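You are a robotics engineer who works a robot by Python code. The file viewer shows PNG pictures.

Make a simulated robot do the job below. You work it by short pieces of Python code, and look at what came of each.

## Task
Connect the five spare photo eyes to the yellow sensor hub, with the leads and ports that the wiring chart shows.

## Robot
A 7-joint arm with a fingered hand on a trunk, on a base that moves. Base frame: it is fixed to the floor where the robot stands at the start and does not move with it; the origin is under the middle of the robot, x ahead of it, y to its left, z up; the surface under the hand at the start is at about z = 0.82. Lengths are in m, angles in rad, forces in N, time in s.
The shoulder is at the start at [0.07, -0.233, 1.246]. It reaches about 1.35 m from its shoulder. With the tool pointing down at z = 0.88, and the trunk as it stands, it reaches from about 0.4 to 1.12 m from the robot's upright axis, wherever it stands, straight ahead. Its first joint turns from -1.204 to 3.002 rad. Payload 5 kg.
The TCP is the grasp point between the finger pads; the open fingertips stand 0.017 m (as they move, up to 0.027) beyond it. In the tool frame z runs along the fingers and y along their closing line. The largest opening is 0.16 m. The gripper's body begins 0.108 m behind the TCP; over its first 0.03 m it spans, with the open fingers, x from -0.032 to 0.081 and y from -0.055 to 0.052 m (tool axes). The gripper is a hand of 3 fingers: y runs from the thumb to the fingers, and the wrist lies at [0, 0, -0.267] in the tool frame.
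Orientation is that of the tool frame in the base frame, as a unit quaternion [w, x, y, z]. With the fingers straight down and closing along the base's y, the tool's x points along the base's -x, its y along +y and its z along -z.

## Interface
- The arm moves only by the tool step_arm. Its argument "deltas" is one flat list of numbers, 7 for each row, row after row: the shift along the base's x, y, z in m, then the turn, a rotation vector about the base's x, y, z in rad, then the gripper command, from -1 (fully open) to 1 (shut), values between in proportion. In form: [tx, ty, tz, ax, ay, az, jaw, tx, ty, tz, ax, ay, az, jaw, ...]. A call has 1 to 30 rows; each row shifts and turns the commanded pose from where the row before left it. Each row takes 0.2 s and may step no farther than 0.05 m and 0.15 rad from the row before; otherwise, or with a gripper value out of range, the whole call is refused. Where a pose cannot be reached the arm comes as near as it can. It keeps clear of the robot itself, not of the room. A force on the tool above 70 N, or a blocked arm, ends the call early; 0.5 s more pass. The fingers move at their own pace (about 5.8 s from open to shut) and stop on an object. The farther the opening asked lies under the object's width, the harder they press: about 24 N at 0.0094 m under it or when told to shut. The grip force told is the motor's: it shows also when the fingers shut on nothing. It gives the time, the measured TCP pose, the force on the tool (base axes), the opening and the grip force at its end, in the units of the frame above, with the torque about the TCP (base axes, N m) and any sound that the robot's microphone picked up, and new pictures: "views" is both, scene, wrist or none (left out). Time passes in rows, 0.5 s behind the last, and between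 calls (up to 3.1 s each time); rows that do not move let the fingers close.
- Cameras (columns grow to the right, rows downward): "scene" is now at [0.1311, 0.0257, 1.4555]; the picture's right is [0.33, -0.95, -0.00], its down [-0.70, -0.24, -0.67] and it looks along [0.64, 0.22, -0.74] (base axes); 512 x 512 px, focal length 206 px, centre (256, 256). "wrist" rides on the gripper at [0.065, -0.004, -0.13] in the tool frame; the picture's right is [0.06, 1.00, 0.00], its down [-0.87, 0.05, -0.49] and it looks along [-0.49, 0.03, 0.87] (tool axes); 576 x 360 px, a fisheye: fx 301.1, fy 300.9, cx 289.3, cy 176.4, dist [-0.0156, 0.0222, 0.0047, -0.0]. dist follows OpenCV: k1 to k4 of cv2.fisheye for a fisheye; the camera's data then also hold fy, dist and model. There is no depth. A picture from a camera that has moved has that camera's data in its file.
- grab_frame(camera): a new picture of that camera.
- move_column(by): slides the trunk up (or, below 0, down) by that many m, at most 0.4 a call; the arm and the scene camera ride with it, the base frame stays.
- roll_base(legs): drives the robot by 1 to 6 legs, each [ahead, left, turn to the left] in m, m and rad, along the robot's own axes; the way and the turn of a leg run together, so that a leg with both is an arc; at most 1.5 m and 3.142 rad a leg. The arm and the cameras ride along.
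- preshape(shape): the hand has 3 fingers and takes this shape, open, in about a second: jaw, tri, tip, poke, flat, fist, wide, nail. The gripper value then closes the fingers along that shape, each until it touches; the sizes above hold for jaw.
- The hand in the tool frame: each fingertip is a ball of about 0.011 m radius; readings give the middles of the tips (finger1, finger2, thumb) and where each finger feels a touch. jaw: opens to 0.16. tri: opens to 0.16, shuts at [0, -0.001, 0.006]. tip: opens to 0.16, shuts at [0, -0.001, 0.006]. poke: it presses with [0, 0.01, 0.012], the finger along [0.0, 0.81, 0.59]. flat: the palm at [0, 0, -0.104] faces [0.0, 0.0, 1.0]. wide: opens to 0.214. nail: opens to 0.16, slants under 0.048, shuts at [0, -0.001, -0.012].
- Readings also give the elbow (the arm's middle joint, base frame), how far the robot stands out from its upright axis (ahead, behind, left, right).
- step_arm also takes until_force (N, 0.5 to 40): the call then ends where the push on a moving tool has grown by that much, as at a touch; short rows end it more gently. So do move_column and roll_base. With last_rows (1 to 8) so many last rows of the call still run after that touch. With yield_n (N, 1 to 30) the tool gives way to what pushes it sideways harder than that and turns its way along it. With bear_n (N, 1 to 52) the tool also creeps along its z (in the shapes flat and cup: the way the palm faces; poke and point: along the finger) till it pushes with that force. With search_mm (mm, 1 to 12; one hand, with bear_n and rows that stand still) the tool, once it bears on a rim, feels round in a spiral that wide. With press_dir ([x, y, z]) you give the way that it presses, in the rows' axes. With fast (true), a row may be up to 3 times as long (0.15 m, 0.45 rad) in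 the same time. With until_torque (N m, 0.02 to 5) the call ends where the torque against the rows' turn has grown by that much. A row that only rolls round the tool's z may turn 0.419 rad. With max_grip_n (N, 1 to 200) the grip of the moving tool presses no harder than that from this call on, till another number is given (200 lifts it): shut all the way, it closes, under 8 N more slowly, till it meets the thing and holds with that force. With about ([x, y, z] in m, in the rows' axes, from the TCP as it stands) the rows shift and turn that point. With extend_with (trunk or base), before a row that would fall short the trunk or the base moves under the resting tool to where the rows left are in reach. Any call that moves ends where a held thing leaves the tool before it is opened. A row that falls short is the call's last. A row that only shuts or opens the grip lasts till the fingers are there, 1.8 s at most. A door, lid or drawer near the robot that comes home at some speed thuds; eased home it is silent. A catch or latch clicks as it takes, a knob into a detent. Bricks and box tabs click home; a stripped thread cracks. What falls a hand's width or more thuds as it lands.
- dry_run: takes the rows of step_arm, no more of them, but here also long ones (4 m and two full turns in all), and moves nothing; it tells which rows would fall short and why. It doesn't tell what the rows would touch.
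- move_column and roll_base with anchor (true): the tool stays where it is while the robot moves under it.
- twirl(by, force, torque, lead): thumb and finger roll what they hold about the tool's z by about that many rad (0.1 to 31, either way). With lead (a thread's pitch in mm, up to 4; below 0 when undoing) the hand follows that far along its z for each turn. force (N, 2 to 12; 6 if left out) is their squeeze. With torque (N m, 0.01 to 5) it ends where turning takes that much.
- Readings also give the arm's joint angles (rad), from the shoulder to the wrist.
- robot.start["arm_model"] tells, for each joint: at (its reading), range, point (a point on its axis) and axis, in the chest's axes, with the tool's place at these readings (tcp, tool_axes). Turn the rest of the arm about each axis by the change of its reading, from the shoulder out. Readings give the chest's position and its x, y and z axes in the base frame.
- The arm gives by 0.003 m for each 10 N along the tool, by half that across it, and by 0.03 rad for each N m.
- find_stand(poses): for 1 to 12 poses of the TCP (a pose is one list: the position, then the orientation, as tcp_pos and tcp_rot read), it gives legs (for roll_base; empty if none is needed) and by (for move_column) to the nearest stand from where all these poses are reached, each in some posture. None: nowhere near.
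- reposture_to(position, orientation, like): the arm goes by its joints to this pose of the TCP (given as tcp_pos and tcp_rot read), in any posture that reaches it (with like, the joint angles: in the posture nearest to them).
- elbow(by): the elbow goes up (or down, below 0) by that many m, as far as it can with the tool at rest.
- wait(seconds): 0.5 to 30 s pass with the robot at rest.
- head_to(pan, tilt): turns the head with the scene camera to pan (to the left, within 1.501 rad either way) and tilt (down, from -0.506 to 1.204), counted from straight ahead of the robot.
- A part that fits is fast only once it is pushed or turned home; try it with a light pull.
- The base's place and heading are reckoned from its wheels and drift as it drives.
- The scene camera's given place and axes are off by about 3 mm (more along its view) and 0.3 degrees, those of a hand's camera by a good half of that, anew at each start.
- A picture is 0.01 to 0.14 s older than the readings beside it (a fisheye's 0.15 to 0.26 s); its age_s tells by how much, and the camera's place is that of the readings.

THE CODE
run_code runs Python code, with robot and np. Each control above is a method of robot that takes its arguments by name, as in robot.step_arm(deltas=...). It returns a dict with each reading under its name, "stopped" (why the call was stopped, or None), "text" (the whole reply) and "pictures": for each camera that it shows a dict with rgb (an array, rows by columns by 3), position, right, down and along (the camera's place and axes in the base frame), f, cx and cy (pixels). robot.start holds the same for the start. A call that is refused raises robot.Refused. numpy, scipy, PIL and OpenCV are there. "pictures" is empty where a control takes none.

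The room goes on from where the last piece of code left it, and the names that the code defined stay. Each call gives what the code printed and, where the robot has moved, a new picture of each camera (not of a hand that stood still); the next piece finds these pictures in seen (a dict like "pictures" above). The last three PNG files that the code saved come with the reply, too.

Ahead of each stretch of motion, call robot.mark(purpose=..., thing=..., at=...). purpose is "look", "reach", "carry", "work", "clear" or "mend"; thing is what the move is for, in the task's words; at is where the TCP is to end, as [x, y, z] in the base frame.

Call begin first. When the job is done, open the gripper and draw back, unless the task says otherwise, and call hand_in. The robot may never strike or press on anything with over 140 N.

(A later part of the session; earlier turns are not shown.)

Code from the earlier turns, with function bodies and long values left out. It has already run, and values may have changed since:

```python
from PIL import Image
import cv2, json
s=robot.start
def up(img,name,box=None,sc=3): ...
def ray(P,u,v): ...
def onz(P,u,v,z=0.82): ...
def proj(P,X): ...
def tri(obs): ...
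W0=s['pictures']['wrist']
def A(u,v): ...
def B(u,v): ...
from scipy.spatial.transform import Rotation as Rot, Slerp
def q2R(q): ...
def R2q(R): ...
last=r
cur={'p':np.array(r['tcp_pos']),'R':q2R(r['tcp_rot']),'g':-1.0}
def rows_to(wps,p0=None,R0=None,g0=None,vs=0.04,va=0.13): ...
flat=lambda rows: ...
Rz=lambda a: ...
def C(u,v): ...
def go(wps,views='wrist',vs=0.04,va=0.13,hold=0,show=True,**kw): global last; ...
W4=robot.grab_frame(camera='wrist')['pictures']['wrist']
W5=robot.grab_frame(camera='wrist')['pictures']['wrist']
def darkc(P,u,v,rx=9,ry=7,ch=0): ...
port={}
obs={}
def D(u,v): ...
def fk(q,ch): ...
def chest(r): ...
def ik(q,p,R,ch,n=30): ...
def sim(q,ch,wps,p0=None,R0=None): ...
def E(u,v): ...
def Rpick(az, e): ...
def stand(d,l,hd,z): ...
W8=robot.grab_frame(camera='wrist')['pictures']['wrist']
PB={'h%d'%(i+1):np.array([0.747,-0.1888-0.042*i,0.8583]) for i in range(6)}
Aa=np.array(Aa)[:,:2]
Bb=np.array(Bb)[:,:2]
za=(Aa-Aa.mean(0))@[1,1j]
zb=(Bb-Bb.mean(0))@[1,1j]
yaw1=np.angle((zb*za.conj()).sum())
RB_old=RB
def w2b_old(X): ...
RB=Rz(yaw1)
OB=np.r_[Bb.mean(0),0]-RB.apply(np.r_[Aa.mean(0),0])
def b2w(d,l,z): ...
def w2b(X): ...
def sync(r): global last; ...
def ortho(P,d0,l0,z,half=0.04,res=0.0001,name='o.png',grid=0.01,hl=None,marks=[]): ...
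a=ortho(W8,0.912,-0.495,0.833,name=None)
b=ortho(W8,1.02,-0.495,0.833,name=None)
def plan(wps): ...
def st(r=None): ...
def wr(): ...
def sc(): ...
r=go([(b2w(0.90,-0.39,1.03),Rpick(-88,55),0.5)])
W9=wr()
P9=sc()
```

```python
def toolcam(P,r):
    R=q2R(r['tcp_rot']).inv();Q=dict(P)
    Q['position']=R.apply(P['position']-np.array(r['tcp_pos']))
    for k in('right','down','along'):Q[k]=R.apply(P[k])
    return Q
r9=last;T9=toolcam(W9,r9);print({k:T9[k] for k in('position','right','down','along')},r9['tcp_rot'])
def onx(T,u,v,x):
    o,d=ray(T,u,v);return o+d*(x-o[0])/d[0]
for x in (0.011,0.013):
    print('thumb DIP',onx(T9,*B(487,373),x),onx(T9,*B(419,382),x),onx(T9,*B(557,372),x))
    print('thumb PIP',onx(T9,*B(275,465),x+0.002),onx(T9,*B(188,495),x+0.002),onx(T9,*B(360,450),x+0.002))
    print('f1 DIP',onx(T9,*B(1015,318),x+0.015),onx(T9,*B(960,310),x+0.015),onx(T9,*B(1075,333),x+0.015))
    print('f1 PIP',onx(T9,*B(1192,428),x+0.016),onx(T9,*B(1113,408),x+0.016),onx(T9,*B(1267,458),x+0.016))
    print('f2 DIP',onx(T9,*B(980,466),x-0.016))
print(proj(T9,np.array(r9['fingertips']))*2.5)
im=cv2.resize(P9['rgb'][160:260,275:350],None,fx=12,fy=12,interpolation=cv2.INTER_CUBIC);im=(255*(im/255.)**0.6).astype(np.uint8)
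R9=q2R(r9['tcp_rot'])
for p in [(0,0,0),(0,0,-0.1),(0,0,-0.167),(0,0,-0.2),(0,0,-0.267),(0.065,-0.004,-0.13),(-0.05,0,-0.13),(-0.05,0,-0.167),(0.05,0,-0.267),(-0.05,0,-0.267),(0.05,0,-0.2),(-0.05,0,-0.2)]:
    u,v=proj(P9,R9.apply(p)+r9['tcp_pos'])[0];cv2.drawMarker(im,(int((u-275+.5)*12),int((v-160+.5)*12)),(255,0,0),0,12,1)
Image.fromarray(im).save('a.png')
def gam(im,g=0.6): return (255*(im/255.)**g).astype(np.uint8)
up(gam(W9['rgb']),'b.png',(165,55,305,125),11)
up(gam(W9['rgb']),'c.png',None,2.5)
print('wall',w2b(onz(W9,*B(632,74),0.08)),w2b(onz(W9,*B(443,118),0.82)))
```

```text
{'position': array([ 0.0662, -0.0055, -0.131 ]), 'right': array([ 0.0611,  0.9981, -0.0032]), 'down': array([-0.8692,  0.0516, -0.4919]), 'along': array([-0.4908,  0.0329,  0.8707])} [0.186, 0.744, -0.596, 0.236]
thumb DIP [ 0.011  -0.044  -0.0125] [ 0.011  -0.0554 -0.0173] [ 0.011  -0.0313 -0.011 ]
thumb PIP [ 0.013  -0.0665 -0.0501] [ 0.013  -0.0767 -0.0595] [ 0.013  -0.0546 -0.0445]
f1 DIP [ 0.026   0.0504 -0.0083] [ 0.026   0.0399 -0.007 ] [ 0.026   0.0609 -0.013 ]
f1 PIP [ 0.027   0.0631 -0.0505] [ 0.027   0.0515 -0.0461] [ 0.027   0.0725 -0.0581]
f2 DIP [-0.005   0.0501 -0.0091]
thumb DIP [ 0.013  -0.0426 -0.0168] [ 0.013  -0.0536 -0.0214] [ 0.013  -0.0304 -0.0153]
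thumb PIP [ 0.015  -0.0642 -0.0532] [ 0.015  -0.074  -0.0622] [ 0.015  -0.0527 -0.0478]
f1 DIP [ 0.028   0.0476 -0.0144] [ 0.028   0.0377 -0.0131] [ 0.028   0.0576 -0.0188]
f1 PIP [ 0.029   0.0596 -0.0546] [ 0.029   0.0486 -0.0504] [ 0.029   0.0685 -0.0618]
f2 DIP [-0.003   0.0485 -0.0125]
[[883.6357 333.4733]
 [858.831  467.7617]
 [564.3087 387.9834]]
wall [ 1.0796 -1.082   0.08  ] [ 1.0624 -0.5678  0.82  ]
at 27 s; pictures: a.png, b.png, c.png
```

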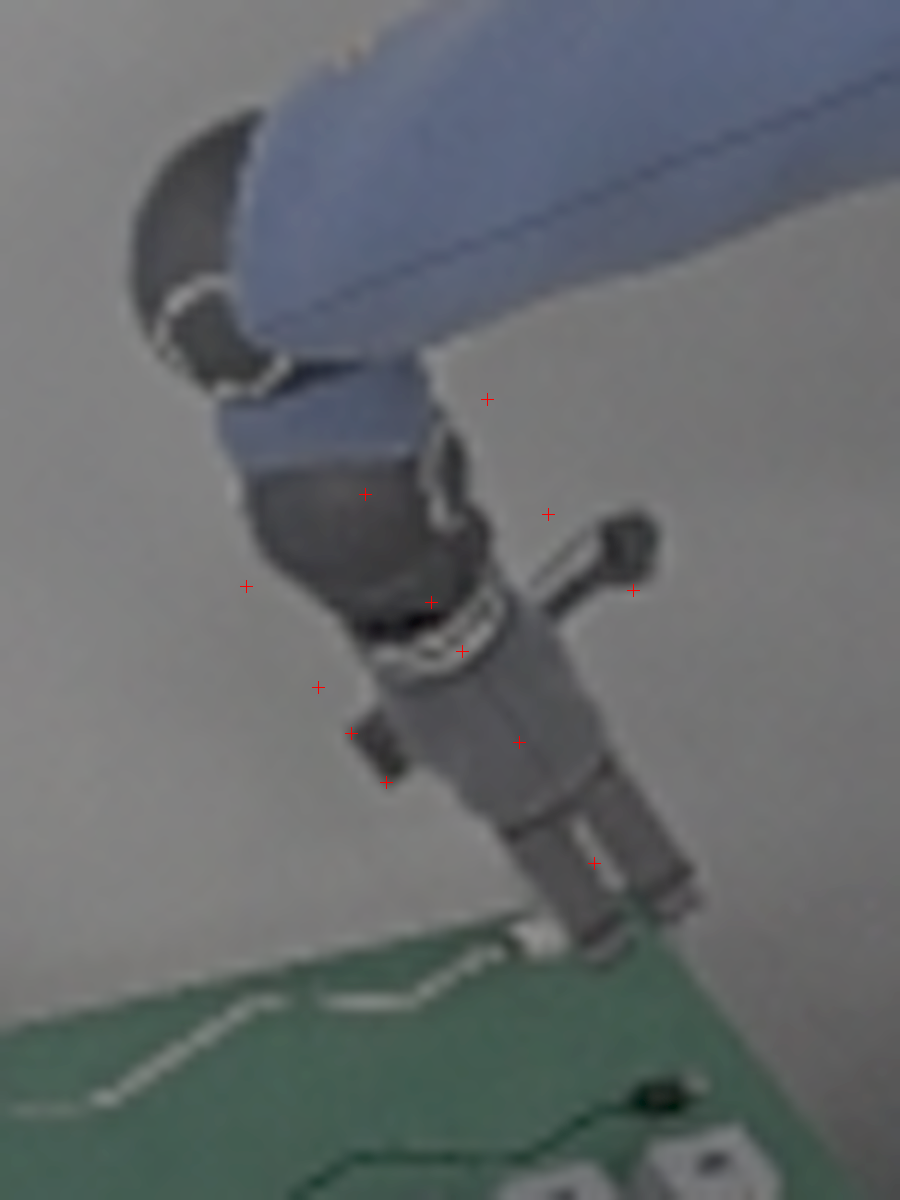

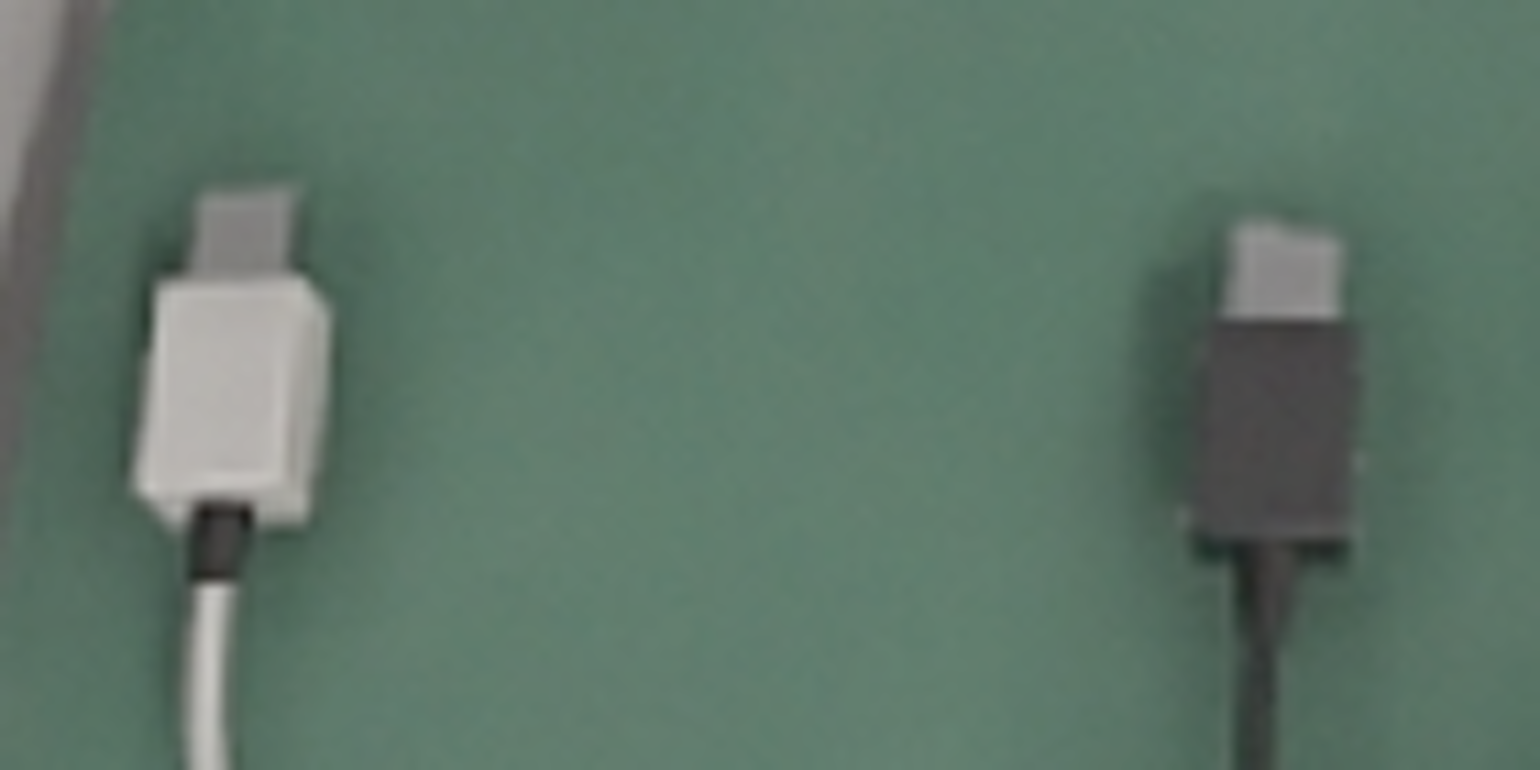

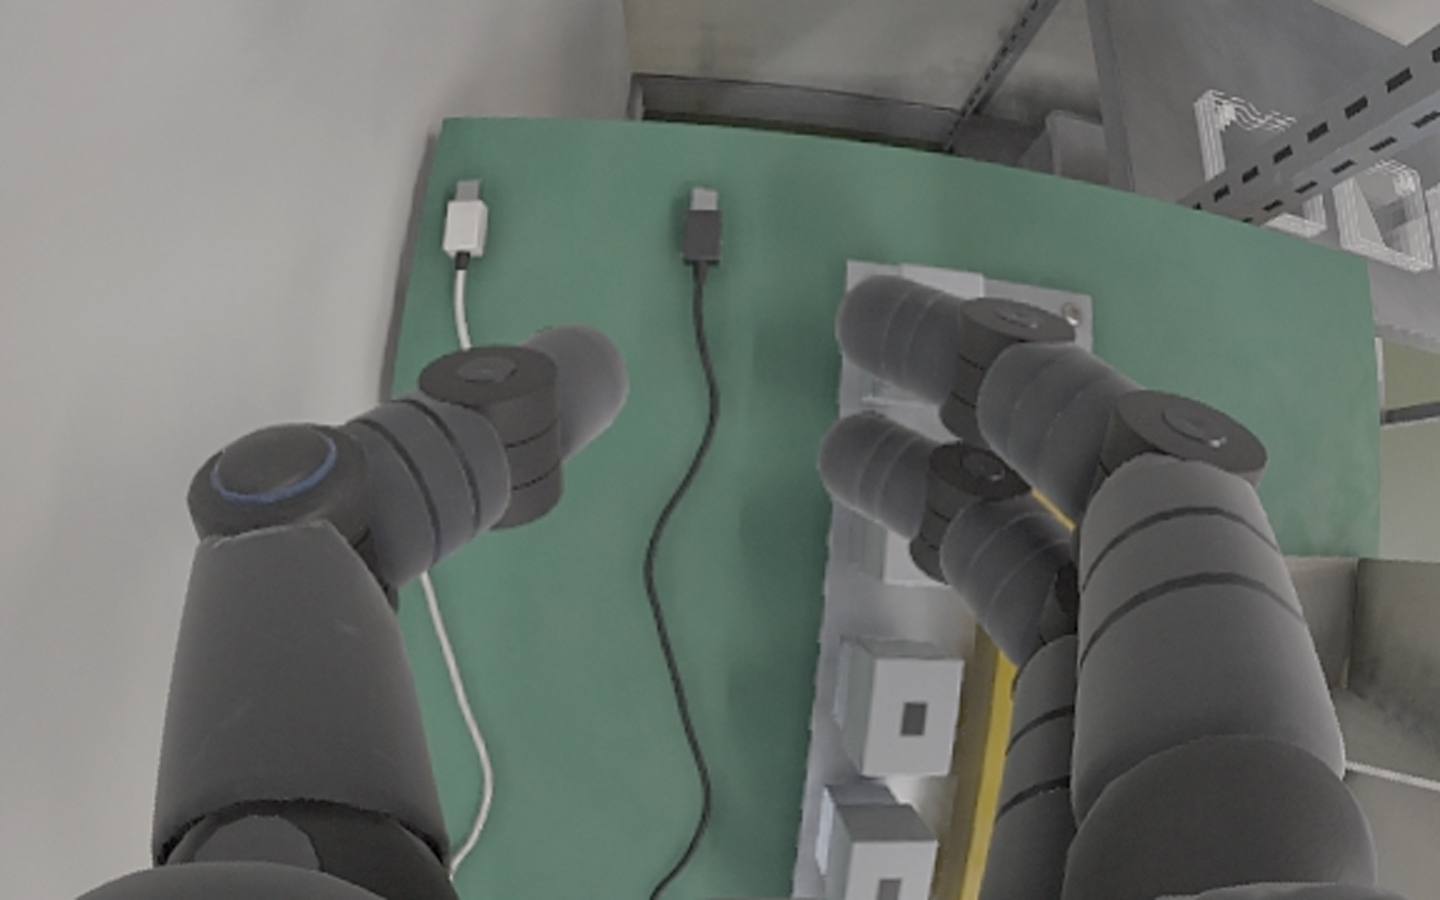

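```python
from scipy.optimize import least_squares, minimize
def Z(x0,y0,s_): return lambda u,v:(x0+(u+.5)/s_-.5,y0+(v+.5)/s_-.5)
z9=Z(165,55,11)
def o8(u,v): return proj(W8,b2w(1.06-v*1e-4,-0.455-(u-801)*1e-4,0.833))[0]
# plug frame: a along the plug toward tip, b left, c up
ob=[(W9,z9(158,283),(1,1,1)),(W9,z9(300,277),(1,-1,1)),(W9,z9(278,482),(-1,-1,1)),(W9,z9(135,488),(-1,1,1)),(W9,z9(333,312),(1,-1,-1)),(W9,z9(308,523),(-1,-1,-1)),(W9,z9(170,525),(-1,1,-1)),
(W8,o8(1062,205),(-1,1,1)),(W8,o8(1325,178),(1,1,1)),(W8,o8(1340,358),(1,-1,1)),(W8,o8(1075,378),(-1,-1,1)),(W8,o8(1015,490),(-1,-1,-1)),(W8,o8(1280,470),(1,-1,-1))]
def res(x):
    o=[]
    for P,uv,c in ob:
        X=x[:3]+Rz(x[3]).apply(np.array(c)*x[4:7]/2)+(np.r_[x[7],0,0] if P is W8 else 0)*0+(np.r_[0,x[7],0] if P is W8 else 0)
        o+=list(proj(P,b2w(*X))[0]-uv)
    return o
f=least_squares(res,[1.03,-0.49,0.827,-1.5,0.026,0.018,0.013,0]);print(f.x,np.degrees(f.x[3]),np.round(f.fun,1))
# ports seen from the new side
a=darkc(W9,*B(913,719),rx=9,ry=11);print(w2b(onz(W9,a[0],a[1],0.9028)),PB['TRAY'])
b=darkc(W8,obs['TRAY'][1][1]+2,obs['TRAY'][1][2]+1);X,e=tri([(W9,a[0],a[1]),(W8,b[0],b[1])]);print(w2b(X),e)
# gusset edge
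def onl(P,u,v,l,old=False):
    o,d=ray(P,u,v)
    if old:o,d=w2b_old(o),w2b_old(d)
    else:o,d=w2b(o),RB.inv().apply(d)
    return o+d*(l-o[1])/d[1]
print([onl(W5,*B(*p),-0.023,True) for p in[(1203,103),(1440,27)]])
print([onl(W4,*B(*p),-0.275,True) for p in[(437,36),(385,0)]])
print([onl(W0,*B(*p),-0.023,True) for p in[(285,300),(300,320)]])
for P,rr in ((W0,s),):
    T=toolcam(P,rr);print({k:T[k] for k in('position','right','down','along')})
print(type(r9['tcp_rot']),r9['text'])
```

```text
[ 1.0343 -0.5001  0.8239 -1.4968  0.0263  0.0177  0.0129  0.0037] -85.75983621932272 [ 0.1 -0.2  0.1 -0.4  0.1  0.1 -0.1  0.2 -0.2  0.3  0.1 -0.2 -0.1  0.2 -0.1  0.1 -0.1 -0.2  0.1 -0.  -0.1 -0.  -0.2  0.1  0.5  0.1]
[ 0.8158 -0.2954  0.9028] [ 0.8162 -0.2937  0.9028]
[ 0.8157 -0.2945  0.902 ] [0.0007, 0.0007]
[array([ 0.6645, -0.023 ,  0.824 ]), array([ 0.6108, -0.023 ,  0.9876])]
[array([ 0.6677, -0.275 ,  0.8276]), array([ 0.6472, -0.275 ,  0.9069])]
[array([ 0.5855, -0.023 ,  0.8246]), array([ 0.6015, -0.023 ,  0.816 ])]
{'position': array([ 0.0657, -0.0037, -0.1303]), 'right': array([0.0632, 0.998 , 0.0016]), 'down': array([-0.8687,  0.0558, -0.4923]), 'along': array([-0.4913,  0.0297,  0.8704])}
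<class 'list'> t: 27.2
tcp_pos: [0.9615, -0.2076, 1.0283]
tcp_rot: [0.186, 0.744, -0.596, 0.236]
wrist_force: [-0.7, -0.5, -0.1]
moment: [0.01, -0.01, 0.02]
width: 0.0383
finger_force: 0.0
shape: tip
fingertips: [[0.0151, 0.03, 0.0065], [-0.016, 0.0294, 0.0062], [-0.0001, -0.0333, 0.0052]]
joint angles: [1.791, 0.703, -2.436, 1.555, -1.295, -0.253, -0.738]
elbow: [0.6905, -0.2413, 1.607]
joints allow a turn about the tool's z of: [3.84, -2.269]
trunk travel left (down, up): [-0.926, 0.014]
robot x, y, heading: [0.0809, 0.2314, 0.189]
stands out: [0.867, 0.28, 0.28, 0.687]
chest position: [0.0912, 0.224, 1.5354]
chest axes: [[0.982, 0.1889, -0.0049], [-0.1889, 0.982, 0.0045], [0.0056, -0.0035, 1.0]]
head pan, tilt: [-0.3, 0.85]
at 27 s; pictures: none, as the robot has not moved
```

```python
PHI=np.radians(22.5)
CP=np.array([-0.0078,-0.0015,0.0055])   # pinch centre in the tool frame
def Rtool(az,e): return Rpick(az,e)*Rz(-PHI)
def WP(d,l,z,az,e,g=None,v=None):
    R=Rtool(az,e);w=(b2w(d,l,z)-R.apply(CP),R,g)
    return w if v is None else w+(v,)
def gw(w): return 1-2*w/0.16
def pinch(r=None):
    r=r or last;R=q2R(r['tcp_rot']);return w2b(np.array(r['tcp_pos'])+R.apply(CP))
def tips(r=None):
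    r=r or last;R=q2R(r['tcp_rot']);return np.array([w2b(np.array(r['tcp_pos'])+R.apply(t)) for t in r['fingertips']])
# sphere model of the hand
def handsph(w):
    k=(w-0.04)/2;S=[]
    def cap(a,b,r_,n):
        for t in np.linspace(0,1,8): S.append((*(np.array(a)*(1-t)+np.array(b)*t),r_,n))
    th=[(0,-0.033-k,0.005),(0,-0.043-0.85*k,-0.017),(0,-0.064-0.45*k,-0.053),(0,-0.04,-0.115)]
    for i in range(3):cap(th[i],th[i+1],0.012 if i==0 else 0.014,i)
    for j,x in enumerate((0.015,-0.0155)):
        f=[(x,0.030+k,0.006),(x,0.048+0.85*k,-0.013),(x,0.061+0.45*k,-0.053),(x,0.04,-0.115)]
        for i in range(3):cap(f[i],f[i+1],0.011 if i==0 else 0.0125,10*(j+1)+i)
    for y in (-0.025,0,0.025):cap((0,y,-0.135),(0,y,-0.145),0.035,30)
    cap((0,0,-0.16),(0,0,-0.21),0.031,31);cap((0,0,-0.225),(0,0,-0.267),0.04,32)
    cap((0.066,-0.004,-0.142),(0.068,-0.004,-0.145),0.018,33);cap((-0.04,0,-0.14),(-0.04,0,-0.155),0.013,34)
    return np.array(S)
BOX={'table':((0.46,-0.56,0.7),(1.06,1.8,0.82)),'wall':((1.08,-2,0),(1.3,3,3)),'hub':((0.708,-0.424,0.82),(0.765,-0.164,0.8583)),'tray':((0.705,-0.072,0.82),(0.822,0.06,0.855)),'rack':((-0.6,-1.05,0),(0.53,-0.63,1.6)),'fhead':((0.655,0.15,0.82),(0.75,0.38,0.95)),'motor':((0.75,0.3,0.83),(0.81,0.35,0.88))}
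for k in ['GATE','BELT','TRAY','PUSH','EXIT']:BOX[k]=((0.796,PB[k][1]-0.024,0.82),(0.835,PB[k][1]+0.024,0.9028))
def dbox(P_,lo,hi):
    q=np.maximum(np.array(lo)-P_,P_-np.array(hi));return np.linalg.norm(np.maximum(q,0),axis=1)+np.minimum(q.max(1),0)
def dslab(P_,a,b,l0,l1):
    a=np.array(a);b=np.array(b);Q=P_[:,[0,2]];t=np.clip((Q-a)@(b-a)/((b-a)@(b-a)),0,1)
    return np.hypot(np.linalg.norm(Q-a-t[:,None]*(b-a),axis=1),np.maximum(0,np.maximum(l0-P_[:,1],P_[:,1]-l1)))-0.002
SLAB={'board':((0.487,0.82),(0.637,1.089),-0.36,0.063),'gus1':((0.667,0.82),(0.60,1.02),-0.026,-0.02),'gus2':((0.667,0.82),(0.605,1.03),-0.278,-0.272),'chart':((0.855,0.82),(0.997,1.09),-0.005,0.42),'spare':((0.865,0.82),(1.0,1.09),0.69,1.12)}
def clear(p,R,w,n=4,extra=None):
    S=handsph(w);P_=RB.inv().apply(R.apply(S[:,:3])+p-OB);o=[]
    if extra is not None:S=np.r_[S,extra];P_=np.r_[P_,extra[:,:3]]
    for k,(lo,hi) in BOX.items():
        d=dbox(P_,lo,hi)-S[:,3];o.append((round(float(d.min()),4),k,int(S[d.argmin(),4])))
    for k,v in SLAB.items():
        d=dslab(P_,*v)-S[:,3];o.append((round(float(d.min()),4),k,int(S[d.argmin(),4])))
    return sorted(o)[:n]
def check(wps,dry=True):
    rows,_,_,_=rows_to(wps,vs=0.015,va=0.08);p=cur['p'].copy();R=cur['R'];best={};q=np.array(last['joint angles']);ch=chest(last);em=0
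    for r_ in rows:
        p=p+r_[:3];R=Rot.from_rotvec(r_[3:6])*R
        q,e=ik(q,p,R,ch);em=max(em,e);pts=np.array([w2b(x) for x in fk(q,ch)[2]])
        ex=np.array([(*(pts[a]*(1-t)+pts[b]*t),rr,nn) for a,b,rr,nn in((5,4,0.042,40),(4,3,0.052,41),(3,1,0.065,42)) for t in np.linspace(0,1,14)])
        for d,k,i in clear(p,R,(1-r_[6])*0.08,30,ex):
            if k not in best or d<best[k][0]:best[k]=(d,k,i)
    print('clear',sorted(best.values())[:6],'ik',round(em,3),np.round(q,2))
    if dry:
        rows,_,_,_=rows_to(wps,vs=0.12,va=0.4);print(robot.dry_run(deltas=flat(rows[:30]))['text'].split('fingertips')[0])
for e in (15,20,23,26): print(e,clear(*WP(0.914,-0.488,0.832,-90,e)[:2],0.015),clear(*WP(0.914,-0.488,0.834,-90,e)[:2],0.025))
for a in (8,12,15): print(a,clear(*WP(0.742,-0.357,0.879,180,90+a)[:2],0.015),clear(*WP(0.742,-0.231,0.879,180,90+a)[:2],0.015))
for a in (20,23,30): print(a,clear(*WP(0.811,-0.294,0.922,180,90+a)[:2],0.015))
wps=[WP(0.925,-0.46,0.92,-90,25,gw(0.026)),WP(0.918,-0.47,0.865,-90,22,gw(0.026),0.02)]
check(wps)
print(robot.grab_frame(camera='wrist').keys())
```

```text
15 [(-0.0009, 'table', 1), (0.011, 'EXIT', 21), (0.02, 'PUSH', 22), (0.0296, 'TRAY', 30)] [(-0.0002, 'table', 1), (0.0089, 'EXIT', 21), (0.0192, 'PUSH', 22), (0.0296, 'TRAY', 30)]
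20 [(0.0001, 'table', 0), (0.011, 'EXIT', 21), (0.0209, 'PUSH', 22), (0.0322, 'TRAY', 30)] [(0.0003, 'table', 0), (0.0089, 'EXIT', 21), (0.0202, 'PUSH', 22), (0.0322, 'TRAY', 30)]
23 [(0.0001, 'table', 0), (0.011, 'EXIT', 21), (0.0215, 'PUSH', 22), (0.0343, 'TRAY', 30)] [(0.0004, 'table', 0), (0.0089, 'EXIT', 21), (0.0209, 'PUSH', 22), (0.0345, 'TRAY', 30)]
26 [(0.0002, 'table', 0), (0.011, 'EXIT', 21), (0.022, 'PUSH', 22), (0.0374, 'TRAY', 30)] [(0.0004, 'table', 0), (0.0089, 'EXIT', 21), (0.0214, 'PUSH', 22), (0.0377, 'TRAY', 30)]
8 [(0.0053, 'hub', 10), (0.0254, 'board', 32), (0.0381, 'PUSH', 1), (0.0425, 'EXIT', 1)] [(0.0053, 'hub', 10), (0.0235, 'gus2', 33), (0.0254, 'board', 32), (0.0381, 'TRAY', 1)]
12 [(0.0033, 'hub', 10), (0.0094, 'board', 32), (0.04, 'PUSH', 1), (0.0416, 'table', 10)] [(0.0033, 'hub', 10), (0.0094, 'board', 32), (0.0129, 'gus2', 33), (0.0402, 'TRAY', 1)]
15 [(-0.0027, 'board', 32), (0.0019, 'hub', 10), (0.0402, 'table', 10), (0.0414, 'PUSH', 1)] [(-0.0027, 'board', 32), (0.0019, 'hub', 10), (0.0053, 'gus2', 33), (0.0402, 'table', 10)]
20 [(0.0036, 'TRAY', 10), (0.0231, 'BELT', 20), (0.024, 'PUSH', 0), (0.046, 'hub', 10)]
23 [(0.0023, 'TRAY', 10), (0.0228, 'BELT', 20), (0.024, 'PUSH', 0), (0.0449, 'hub', 10)]
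30 [(-0.0006, 'TRAY', 10), (0.0174, 'board', 32), (0.0212, 'BELT', 21), (0.024, 'PUSH', 0)]
clear [(0.0127, 'EXIT', 21), (0.0198, 'PUSH', 22), (0.0312, 'table', 0), (0.0382, 'TRAY', 30), (0.0627, 'BELT', 32), (0.0698, 'wall', 41)] ik 0.0 [ 1.31  0.35 -2.56  0.9  -1.42 -0.44 -1.03]
every row is in reach

dict_keys(['stopped', 'text', 'taken', 'pictures'])
at 27 s; pictures: scene, wrist
```

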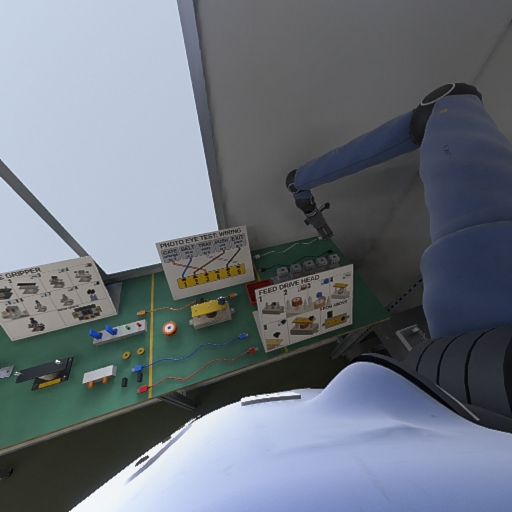

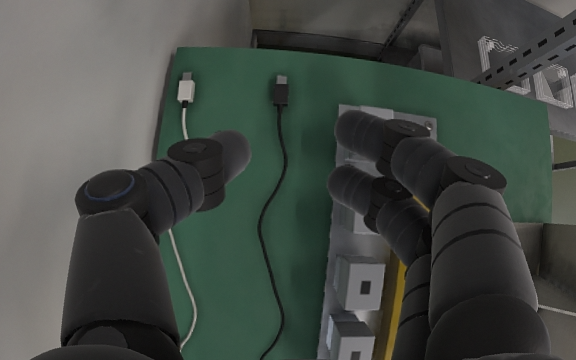

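```python
wps=[WP(0.93,-0.46,0.92,-90,25,gw(0.026),0.03),WP(0.920,-0.475,0.862,-90,20,gw(0.026),0.015)]
r=go(wps,hold=1,va=0.1);st();print(pinch(),tips())
W10=wr();up(gam(W10['rgb']),'a.png',None,2.5)
```

```text
stop: None | tcp [ 1.0013 -0.2881  0.8727] err [ 0.0013 -0.0023  0.0015] rerr [0.     0.0007 0.0051] F [0.5, -0.5, 0.3] M [0.0, -0.01, -0.01] w 0.0254 ff 0.2 q [1.276, 0.365, -2.506, 0.855, -1.454, -0.503, -1.049]
    ['fingertips: [[0.0151, 0.0234, 0.0058], [-0.0149, 0.023, 0.0059], [0.0, -0.0244, 0.0048]]', 'elbow: [0.7199, -0.067, 1.3521]', "joints allow a turn about the tool's z of: [4.014, -1.92]"]
bench tcp [ 0.9224 -0.475   0.8727] elbow [ 0.6874 -0.2051  1.3521] chest z 1.5358
[ 0.9208 -0.4775  0.8635] [[ 0.9066 -0.4883  0.8922]
 [ 0.8955 -0.4789  0.866 ]
 [ 0.9449 -0.4762  0.8623]]
at 31 s; pictures: scene, wrist, a.png
```

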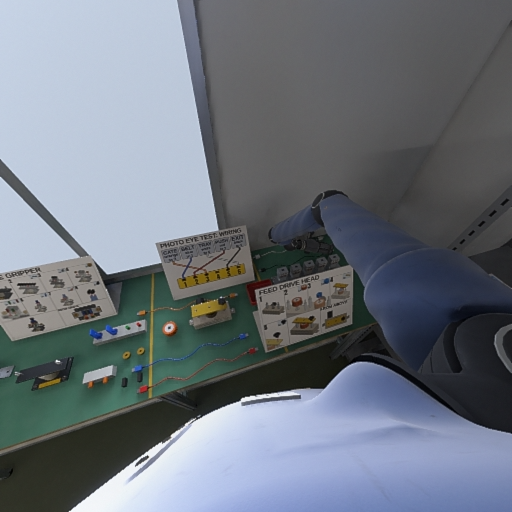

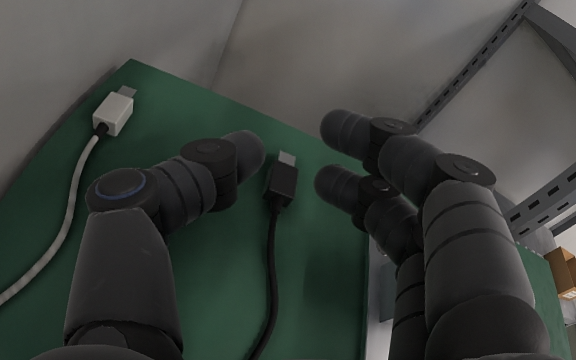

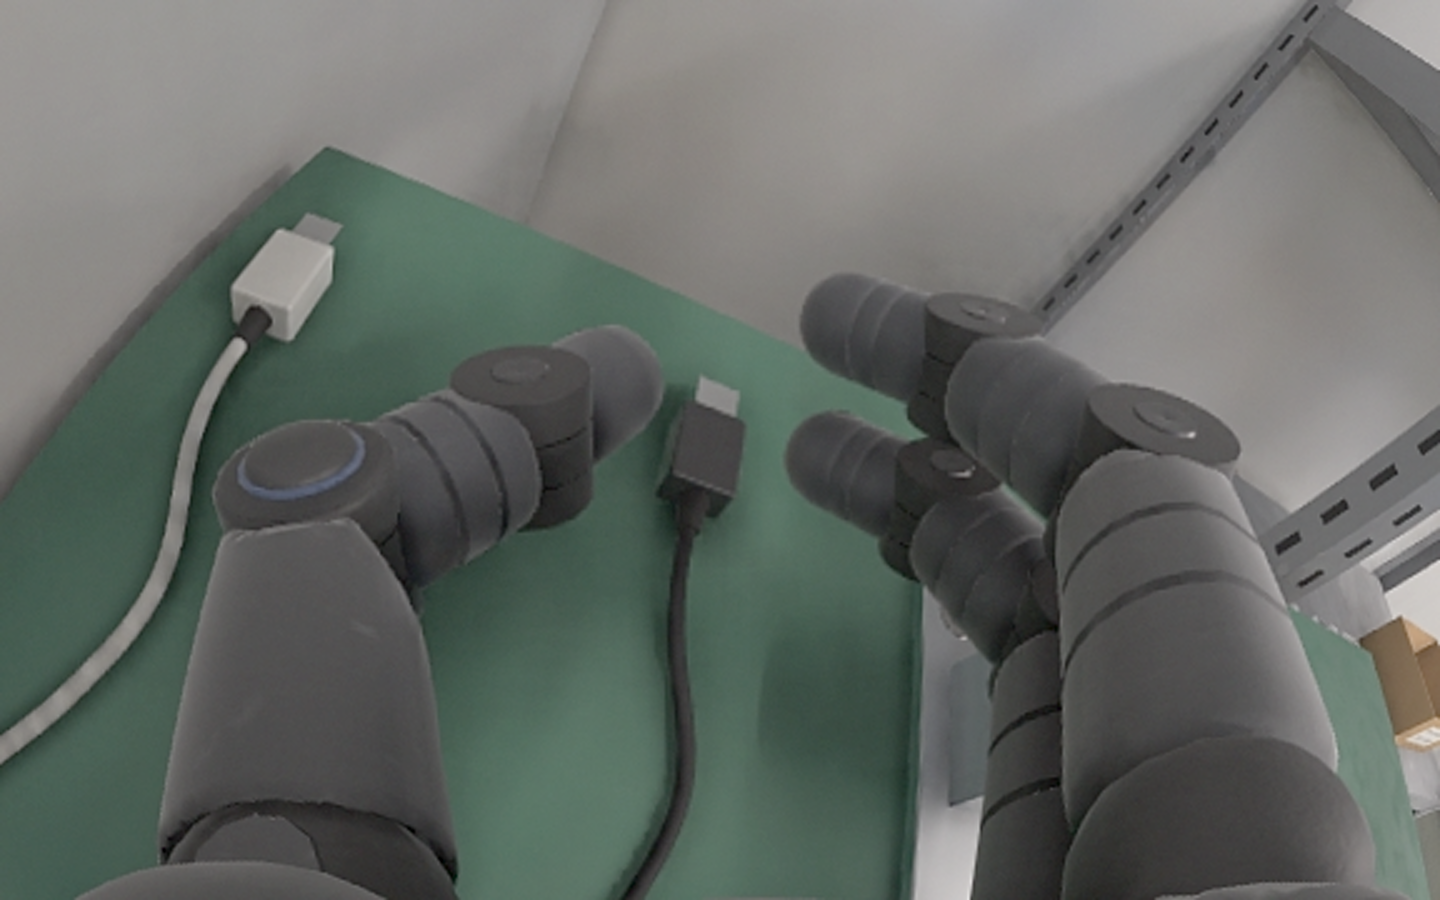

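```python
from scipy.ndimage import map_coordinates
import itertools
# plug frame: origin body centre; x toward the tip, y across the width, z across the thickness
PBX=[(np.array([-0.013,-0.009,-0.0065]),np.array([0.013,0.009,0.0065])),(np.array([0.013,-0.006,-0.004]),np.array([0.025,0.006,0.004]))]
def boxedges(lo,hi):
    E_=[]
    for ax in range(3):
        o=[i for i in range(3) if i!=ax]
        for s1,s2 in itertools.product((0,1),(0,1)):
            a=lo.copy();a[o[0]]=(lo,hi)[s1][o[0]];a[o[1]]=(lo,hi)[s2][o[1]];b=a.copy();b[ax]=hi[ax];E_.append((a,b))
    return E_
def plugpts():
    P_=[];D_=[]
    for lo,hi in PBX:
        for a,b in boxedges(lo,hi):
            L=np.linalg.norm(b-a);n=int(L/0.001)
            for t in (np.arange(1,n))/n:P_.append(a+(b-a)*t);D_.append((b-a)/L)
    return np.array(P_),np.array(D_)
PP,PD=plugpts()
def visible(P,c,R,occ=None):
    cam=R.inv().apply(P['position']-c);D_=cam-PP;D_/=np.linalg.norm(D_,axis=1)[:,None];vis=np.ones(len(PP),bool)
    for lo,hi in PBX+[(np.array([-0.04,-0.003,-0.003]),np.array([-0.013,0.003,0.003]))]:
        with np.errstate(all='ignore'):
            t1=(lo+1e-4-PP)/D_;t2=(hi-1e-4-PP)/D_
        tn=np.minimum(t1,t2).max(1);tf=np.maximum(t1,t2).min(1);vis&=~((tf>tn)&(tf>0))
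    if occ is not None:
        for sx in occ:
            sc_=R.inv().apply(sx[:3]-c);t=((sc_-PP)*D_).sum(1);dd=np.linalg.norm(PP+D_*np.clip(t,0,np.linalg.norm(cam))[:,None]-sc_,axis=1);vis&=dd>sx[3]+0.001
    return vis
def score(P,img,c,R,vis,h=0.7):
    X=R.apply(PP[vis])+c;uv=proj(P,X);t=proj(P,X+R.apply(PD[vis])*1e-3)-uv;L=np.linalg.norm(t,axis=1);n=np.c_[-t[:,1],t[:,0]]/L[:,None]
    a=np.array([map_coordinates(img[k],(uv+h*n).T[::-1],order=3,prefilter=False,mode='nearest') for k in range(3)]);b=np.array([map_coordinates(img[k],(uv-h*n).T[::-1],order=3,prefilter=False,mode='nearest') for k in range(3)])
    return (np.sqrt(np.linalg.norm(a-b,axis=0)+1)*L).sum()/L.sum()
def prep(P): return [255*(P['rgb'][:,:,k]/255.)**0.6 for k in range(3)]
def overlay(P,c,R,occ=None,name='a.png',half=40,s_=12,extra=None,ctr=None):
    uv0=proj(P,c if ctr is None else ctr)[0];x0=int(np.clip(uv0[0]-half,0,P['rgb'].shape[1]-2*half));y0=int(np.clip(uv0[1]-half,0,P['rgb'].shape[0]-2*half))
    im=cv2.resize(gam(P['rgb'][y0:y0+2*half,x0:x0+2*half]),None,fx=s_,fy=s_,interpolation=cv2.INTER_CUBIC);raw=im.copy()
    vis=visible(P,c,R,occ)
    for u,v in proj(P,R.apply(PP[vis])+c):cv2.circle(im,(int((u-x0+.5)*s_),int((v-y0+.5)*s_)),2,(255,255,0),-1)
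    if extra is not None:
        for u,v in proj(P,extra):cv2.circle(im,(int((u-x0+.5)*s_),int((v-y0+.5)*s_)),2,(255,0,255),-1)
    Image.fromarray(np.concatenate([raw,im],1)).save(name);return Z(x0,y0,s_)
def Rflat(az,roll=0,pitch=0): return RB*Rot.from_euler('ZYX',[az,pitch,roll],degrees=True)
def fitflat(P,d,l,az,z=0.8265,roll=0,occ=None,rng=0.005,arng=8,freez=False):
    img=prep(P);vis=visible(P,b2w(d,l,z),Rflat(az,roll),occ)
    f=lambda x:-score(P,img,b2w(d+x[0]*1e-3,l+x[1]*1e-3,z+(x[3]*1e-3 if len(x)>3 else 0)),Rflat(az+x[2]*2,roll),vis)
    g=[(f((a,b,c_)),a,b,c_) for a in np.linspace(-rng,rng,11)*1e3 for b in np.linspace(-rng,rng,11)*1e3 for c_ in np.linspace(-arng,arng,5)/2]
    best=None
    for g0 in sorted(g)[:4]:
        x0=np.array(list(g0[1:])+([0] if freez else []))
        o=minimize(f,x0,method='Nelder-Mead',options=dict(initial_simplex=np.r_[[x0],x0+np.eye(len(x0))*0.7],xatol=0.02,fatol=1e-4))
        if best is None or o.fun<best.fun:best=o
    x=best.x;return np.array([d+x[0]*1e-3,l+x[1]*1e-3,z+(x[3]*1e-3 if freez else 0),az+x[2]*2,-best.fun])
def ballrim(P,c,rad):
    v=c-P['position'];D_=np.linalg.norm(v);v/=D_;a=np.cross(v,P['down']);a/=np.linalg.norm(a);b=np.cross(v,a);t=np.linspace(0,2*np.pi,50)
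    return c+(np.outer(np.cos(t),a)+np.outer(np.sin(t),b))*rad/np.sqrt(1-(rad/D_)**2)
def rims(P,r): return np.concatenate([ballrim(P,b2w(*t),rad) for t,rad in zip(tips(r),(0.011,0.011,0.012))])
r10=last
print(toolcam(W10,r10)['position'],toolcam(r10['pictures']['wrist'],r10)['position'],W10['position'],r10['pictures']['wrist']['position'],seen['wrist']['position'])
f1=fitflat(W10,0.914,-0.498,-88);print(f1,fitflat(W10,0.914,-0.498,-88,freez=True),fitflat(W9,0.914,-0.498,-88),fitflat(W8,0.914,-0.498,-88))
print(fitflat(W10,1.033,-0.498,-86),fitflat(W9,1.033,-0.498,-86),fitflat(W8,1.033,-0.498,-86))
overlay(W10,b2w(*f1[:3]),Rflat(f1[3]),half=30,s_=13)
overlay(W10,b2w(*f1[:3]),Rflat(f1[3]),half=80,s_=6,name='b.png',extra=rims(W10,r10))
```

```text
[ 0.0657 -0.0065 -0.1301] [ 0.0657 -0.0065 -0.1301] [ 1.0123 -0.1817  0.9719] [ 1.0123 -0.1817  0.9719] [ 1.0123 -0.1817  0.9719]
[  0.9146  -0.4994   0.8265 -89.3877   5.1071] [  0.9142  -0.5005   0.8252 -89.4108   5.1328] [  0.9127  -0.5002   0.8265 -88.0185   5.5038] [  0.9129  -0.4969   0.8265 -89.0831   5.6042]
[  1.0355  -0.4978   0.8265 -84.808    7.2819] [  1.0331  -0.4987   0.8265 -85.1023   7.7434] [  1.0323  -0.4947   0.8265 -87.5136   7.8778]
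at 31 s; pictures: a.png, b.png
```

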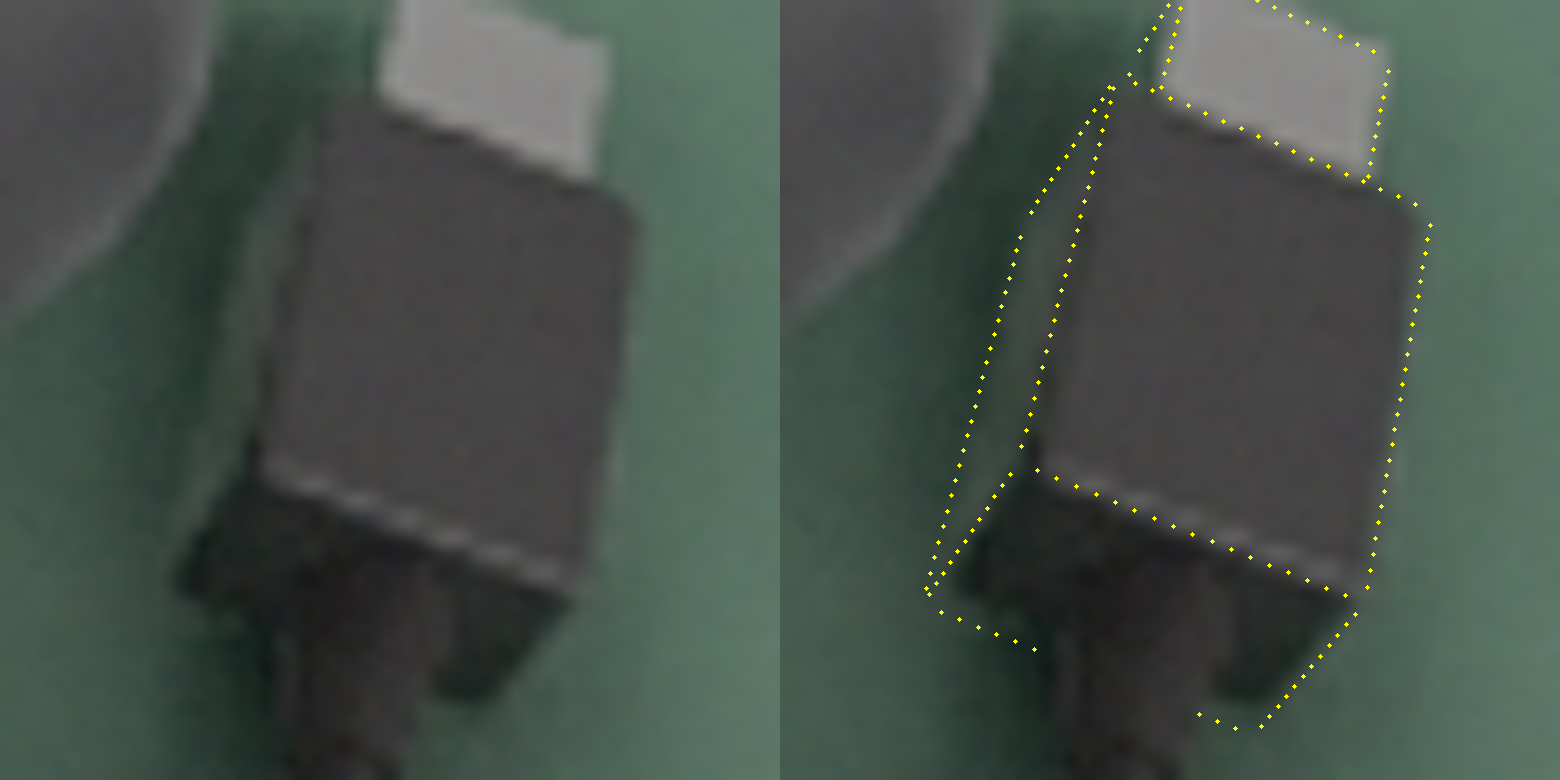

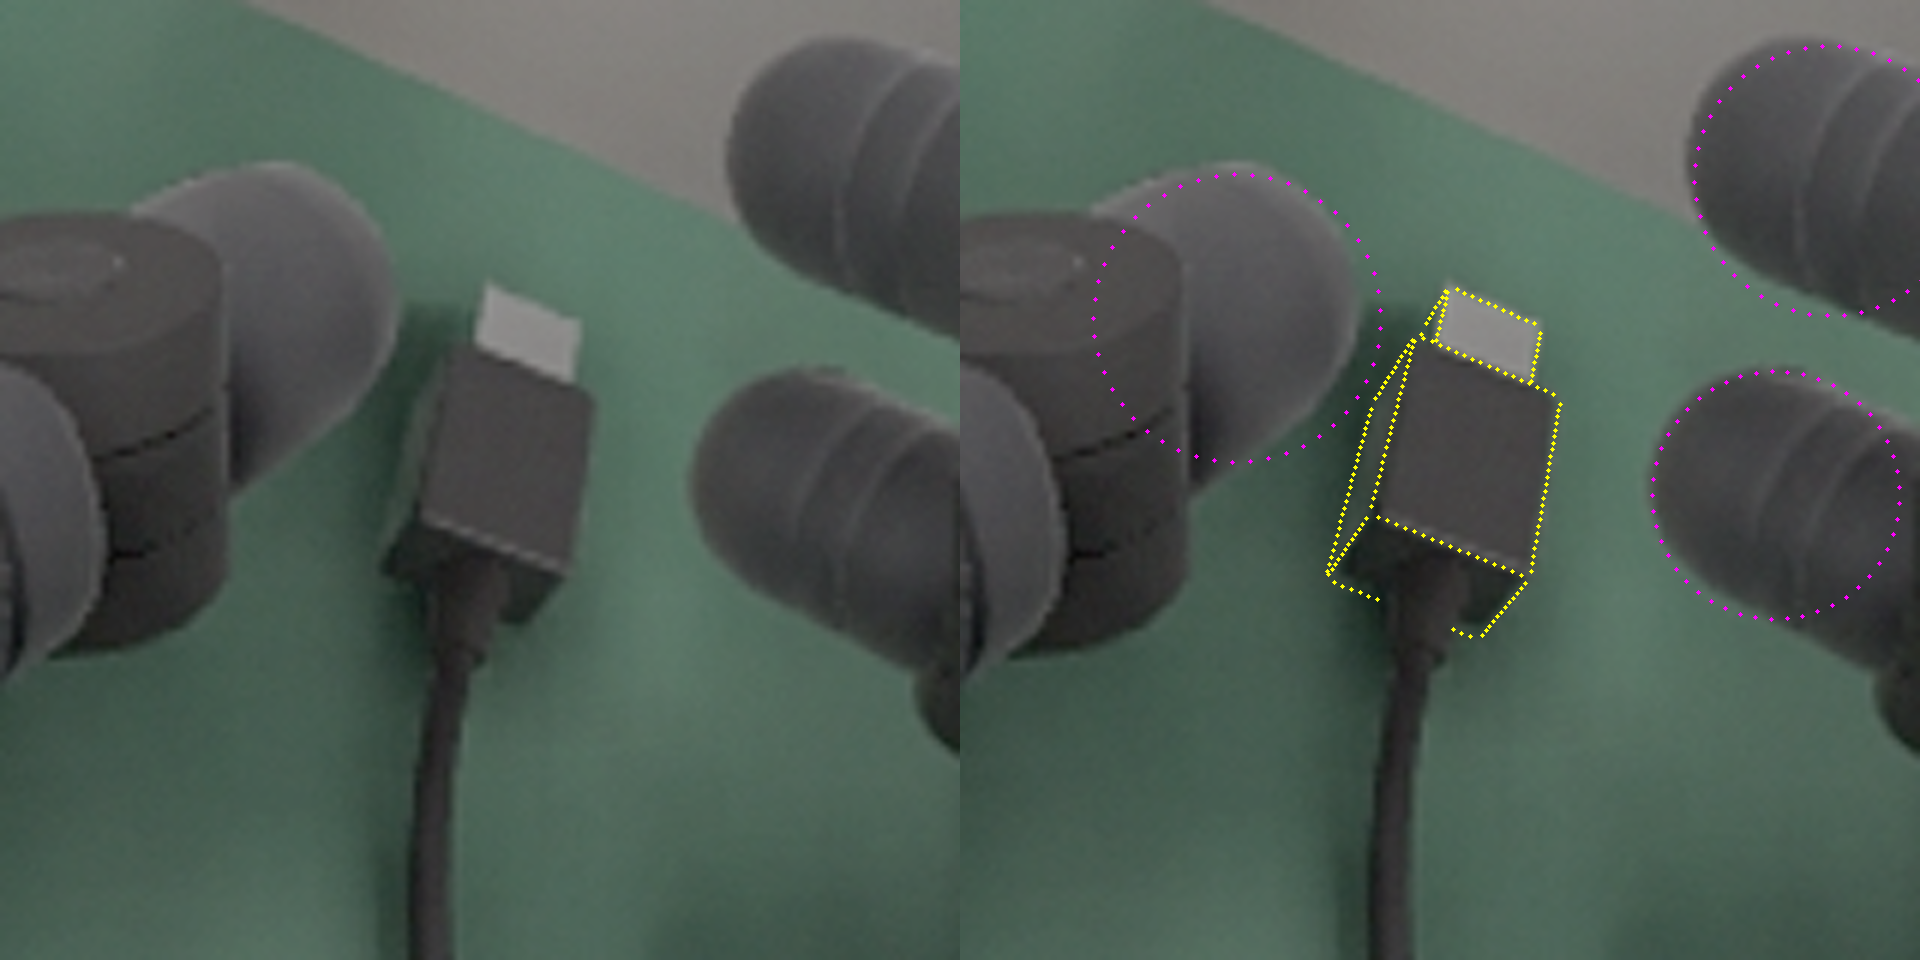

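```python
PBX[0][0][2]=-0.006;PBX[0][1][2]=0.006;PP,PD=plugpts()
r=go([WP(0.9136,-0.492,0.846,-89.3,20,gw(0.026),0.01),WP(0.9136,-0.492,0.838,-89.3,20,None,0.004),WP(0.9136,-0.492,0.828,-89.3,20,None,0.001)],until_force=2.5);st();print(pinch(),tips())
W11=wr();r11=last
f1=fitflat(W11,0.914,-0.499,-89);print(f1,toolcam(W11,r11)['position'])
overlay(W11,b2w(*f1[:3]),Rflat(f1[3]),half=70,s_=6,name='b.png',extra=rims(W11,r11))
```

```text
stop: stopped in row 13: the force on the tool changed by as much as was asked; the commanded pose now lies on the row's line, as far along as the tool got | tcp [ 0.996  -0.3031  0.8426] err [-0.0009  0.0006  0.0054] rerr [ 0.      0.0007 -0.0071] F [0.3, -0.8, 1.3] M [-0.02, -0.05, -0.01] w 0.0254 ff 0.1 q [1.183, 0.408, -2.316, 0.761, -1.452, -0.668, -1.143]
    ['fingertips: [[0.0151, 0.0234, 0.0058], [-0.0149, 0.023, 0.0059], [0.0, -0.0244, 0.0048]]', 'touch: [-, -, [-0.0073, -0.0281, 0.0175]]', 'elbow: [0.7009, -0.087, 1.3128]', "joints allow a turn about the tool's z of: [4.189, -1.92]", "stopped in row 13: the force on the tool changed by as much as was asked; the commanded pose now lies on the row's line, as far along as the tool got"]
bench tcp [ 0.9144 -0.4887  0.8426] elbow [ 0.665  -0.2211  1.3128] chest z 1.5357
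[ 0.9128 -0.4912  0.8334] [[ 0.8986 -0.5021  0.8621]
 [ 0.8875 -0.4927  0.8359]
 [ 0.9369 -0.4899  0.8322]]
[  0.9134  -0.4987   0.8265 -88.6393   5.3428] [ 0.0648 -0.0052 -0.1306]
at 34 s; pictures: scene, wrist, b.png
```

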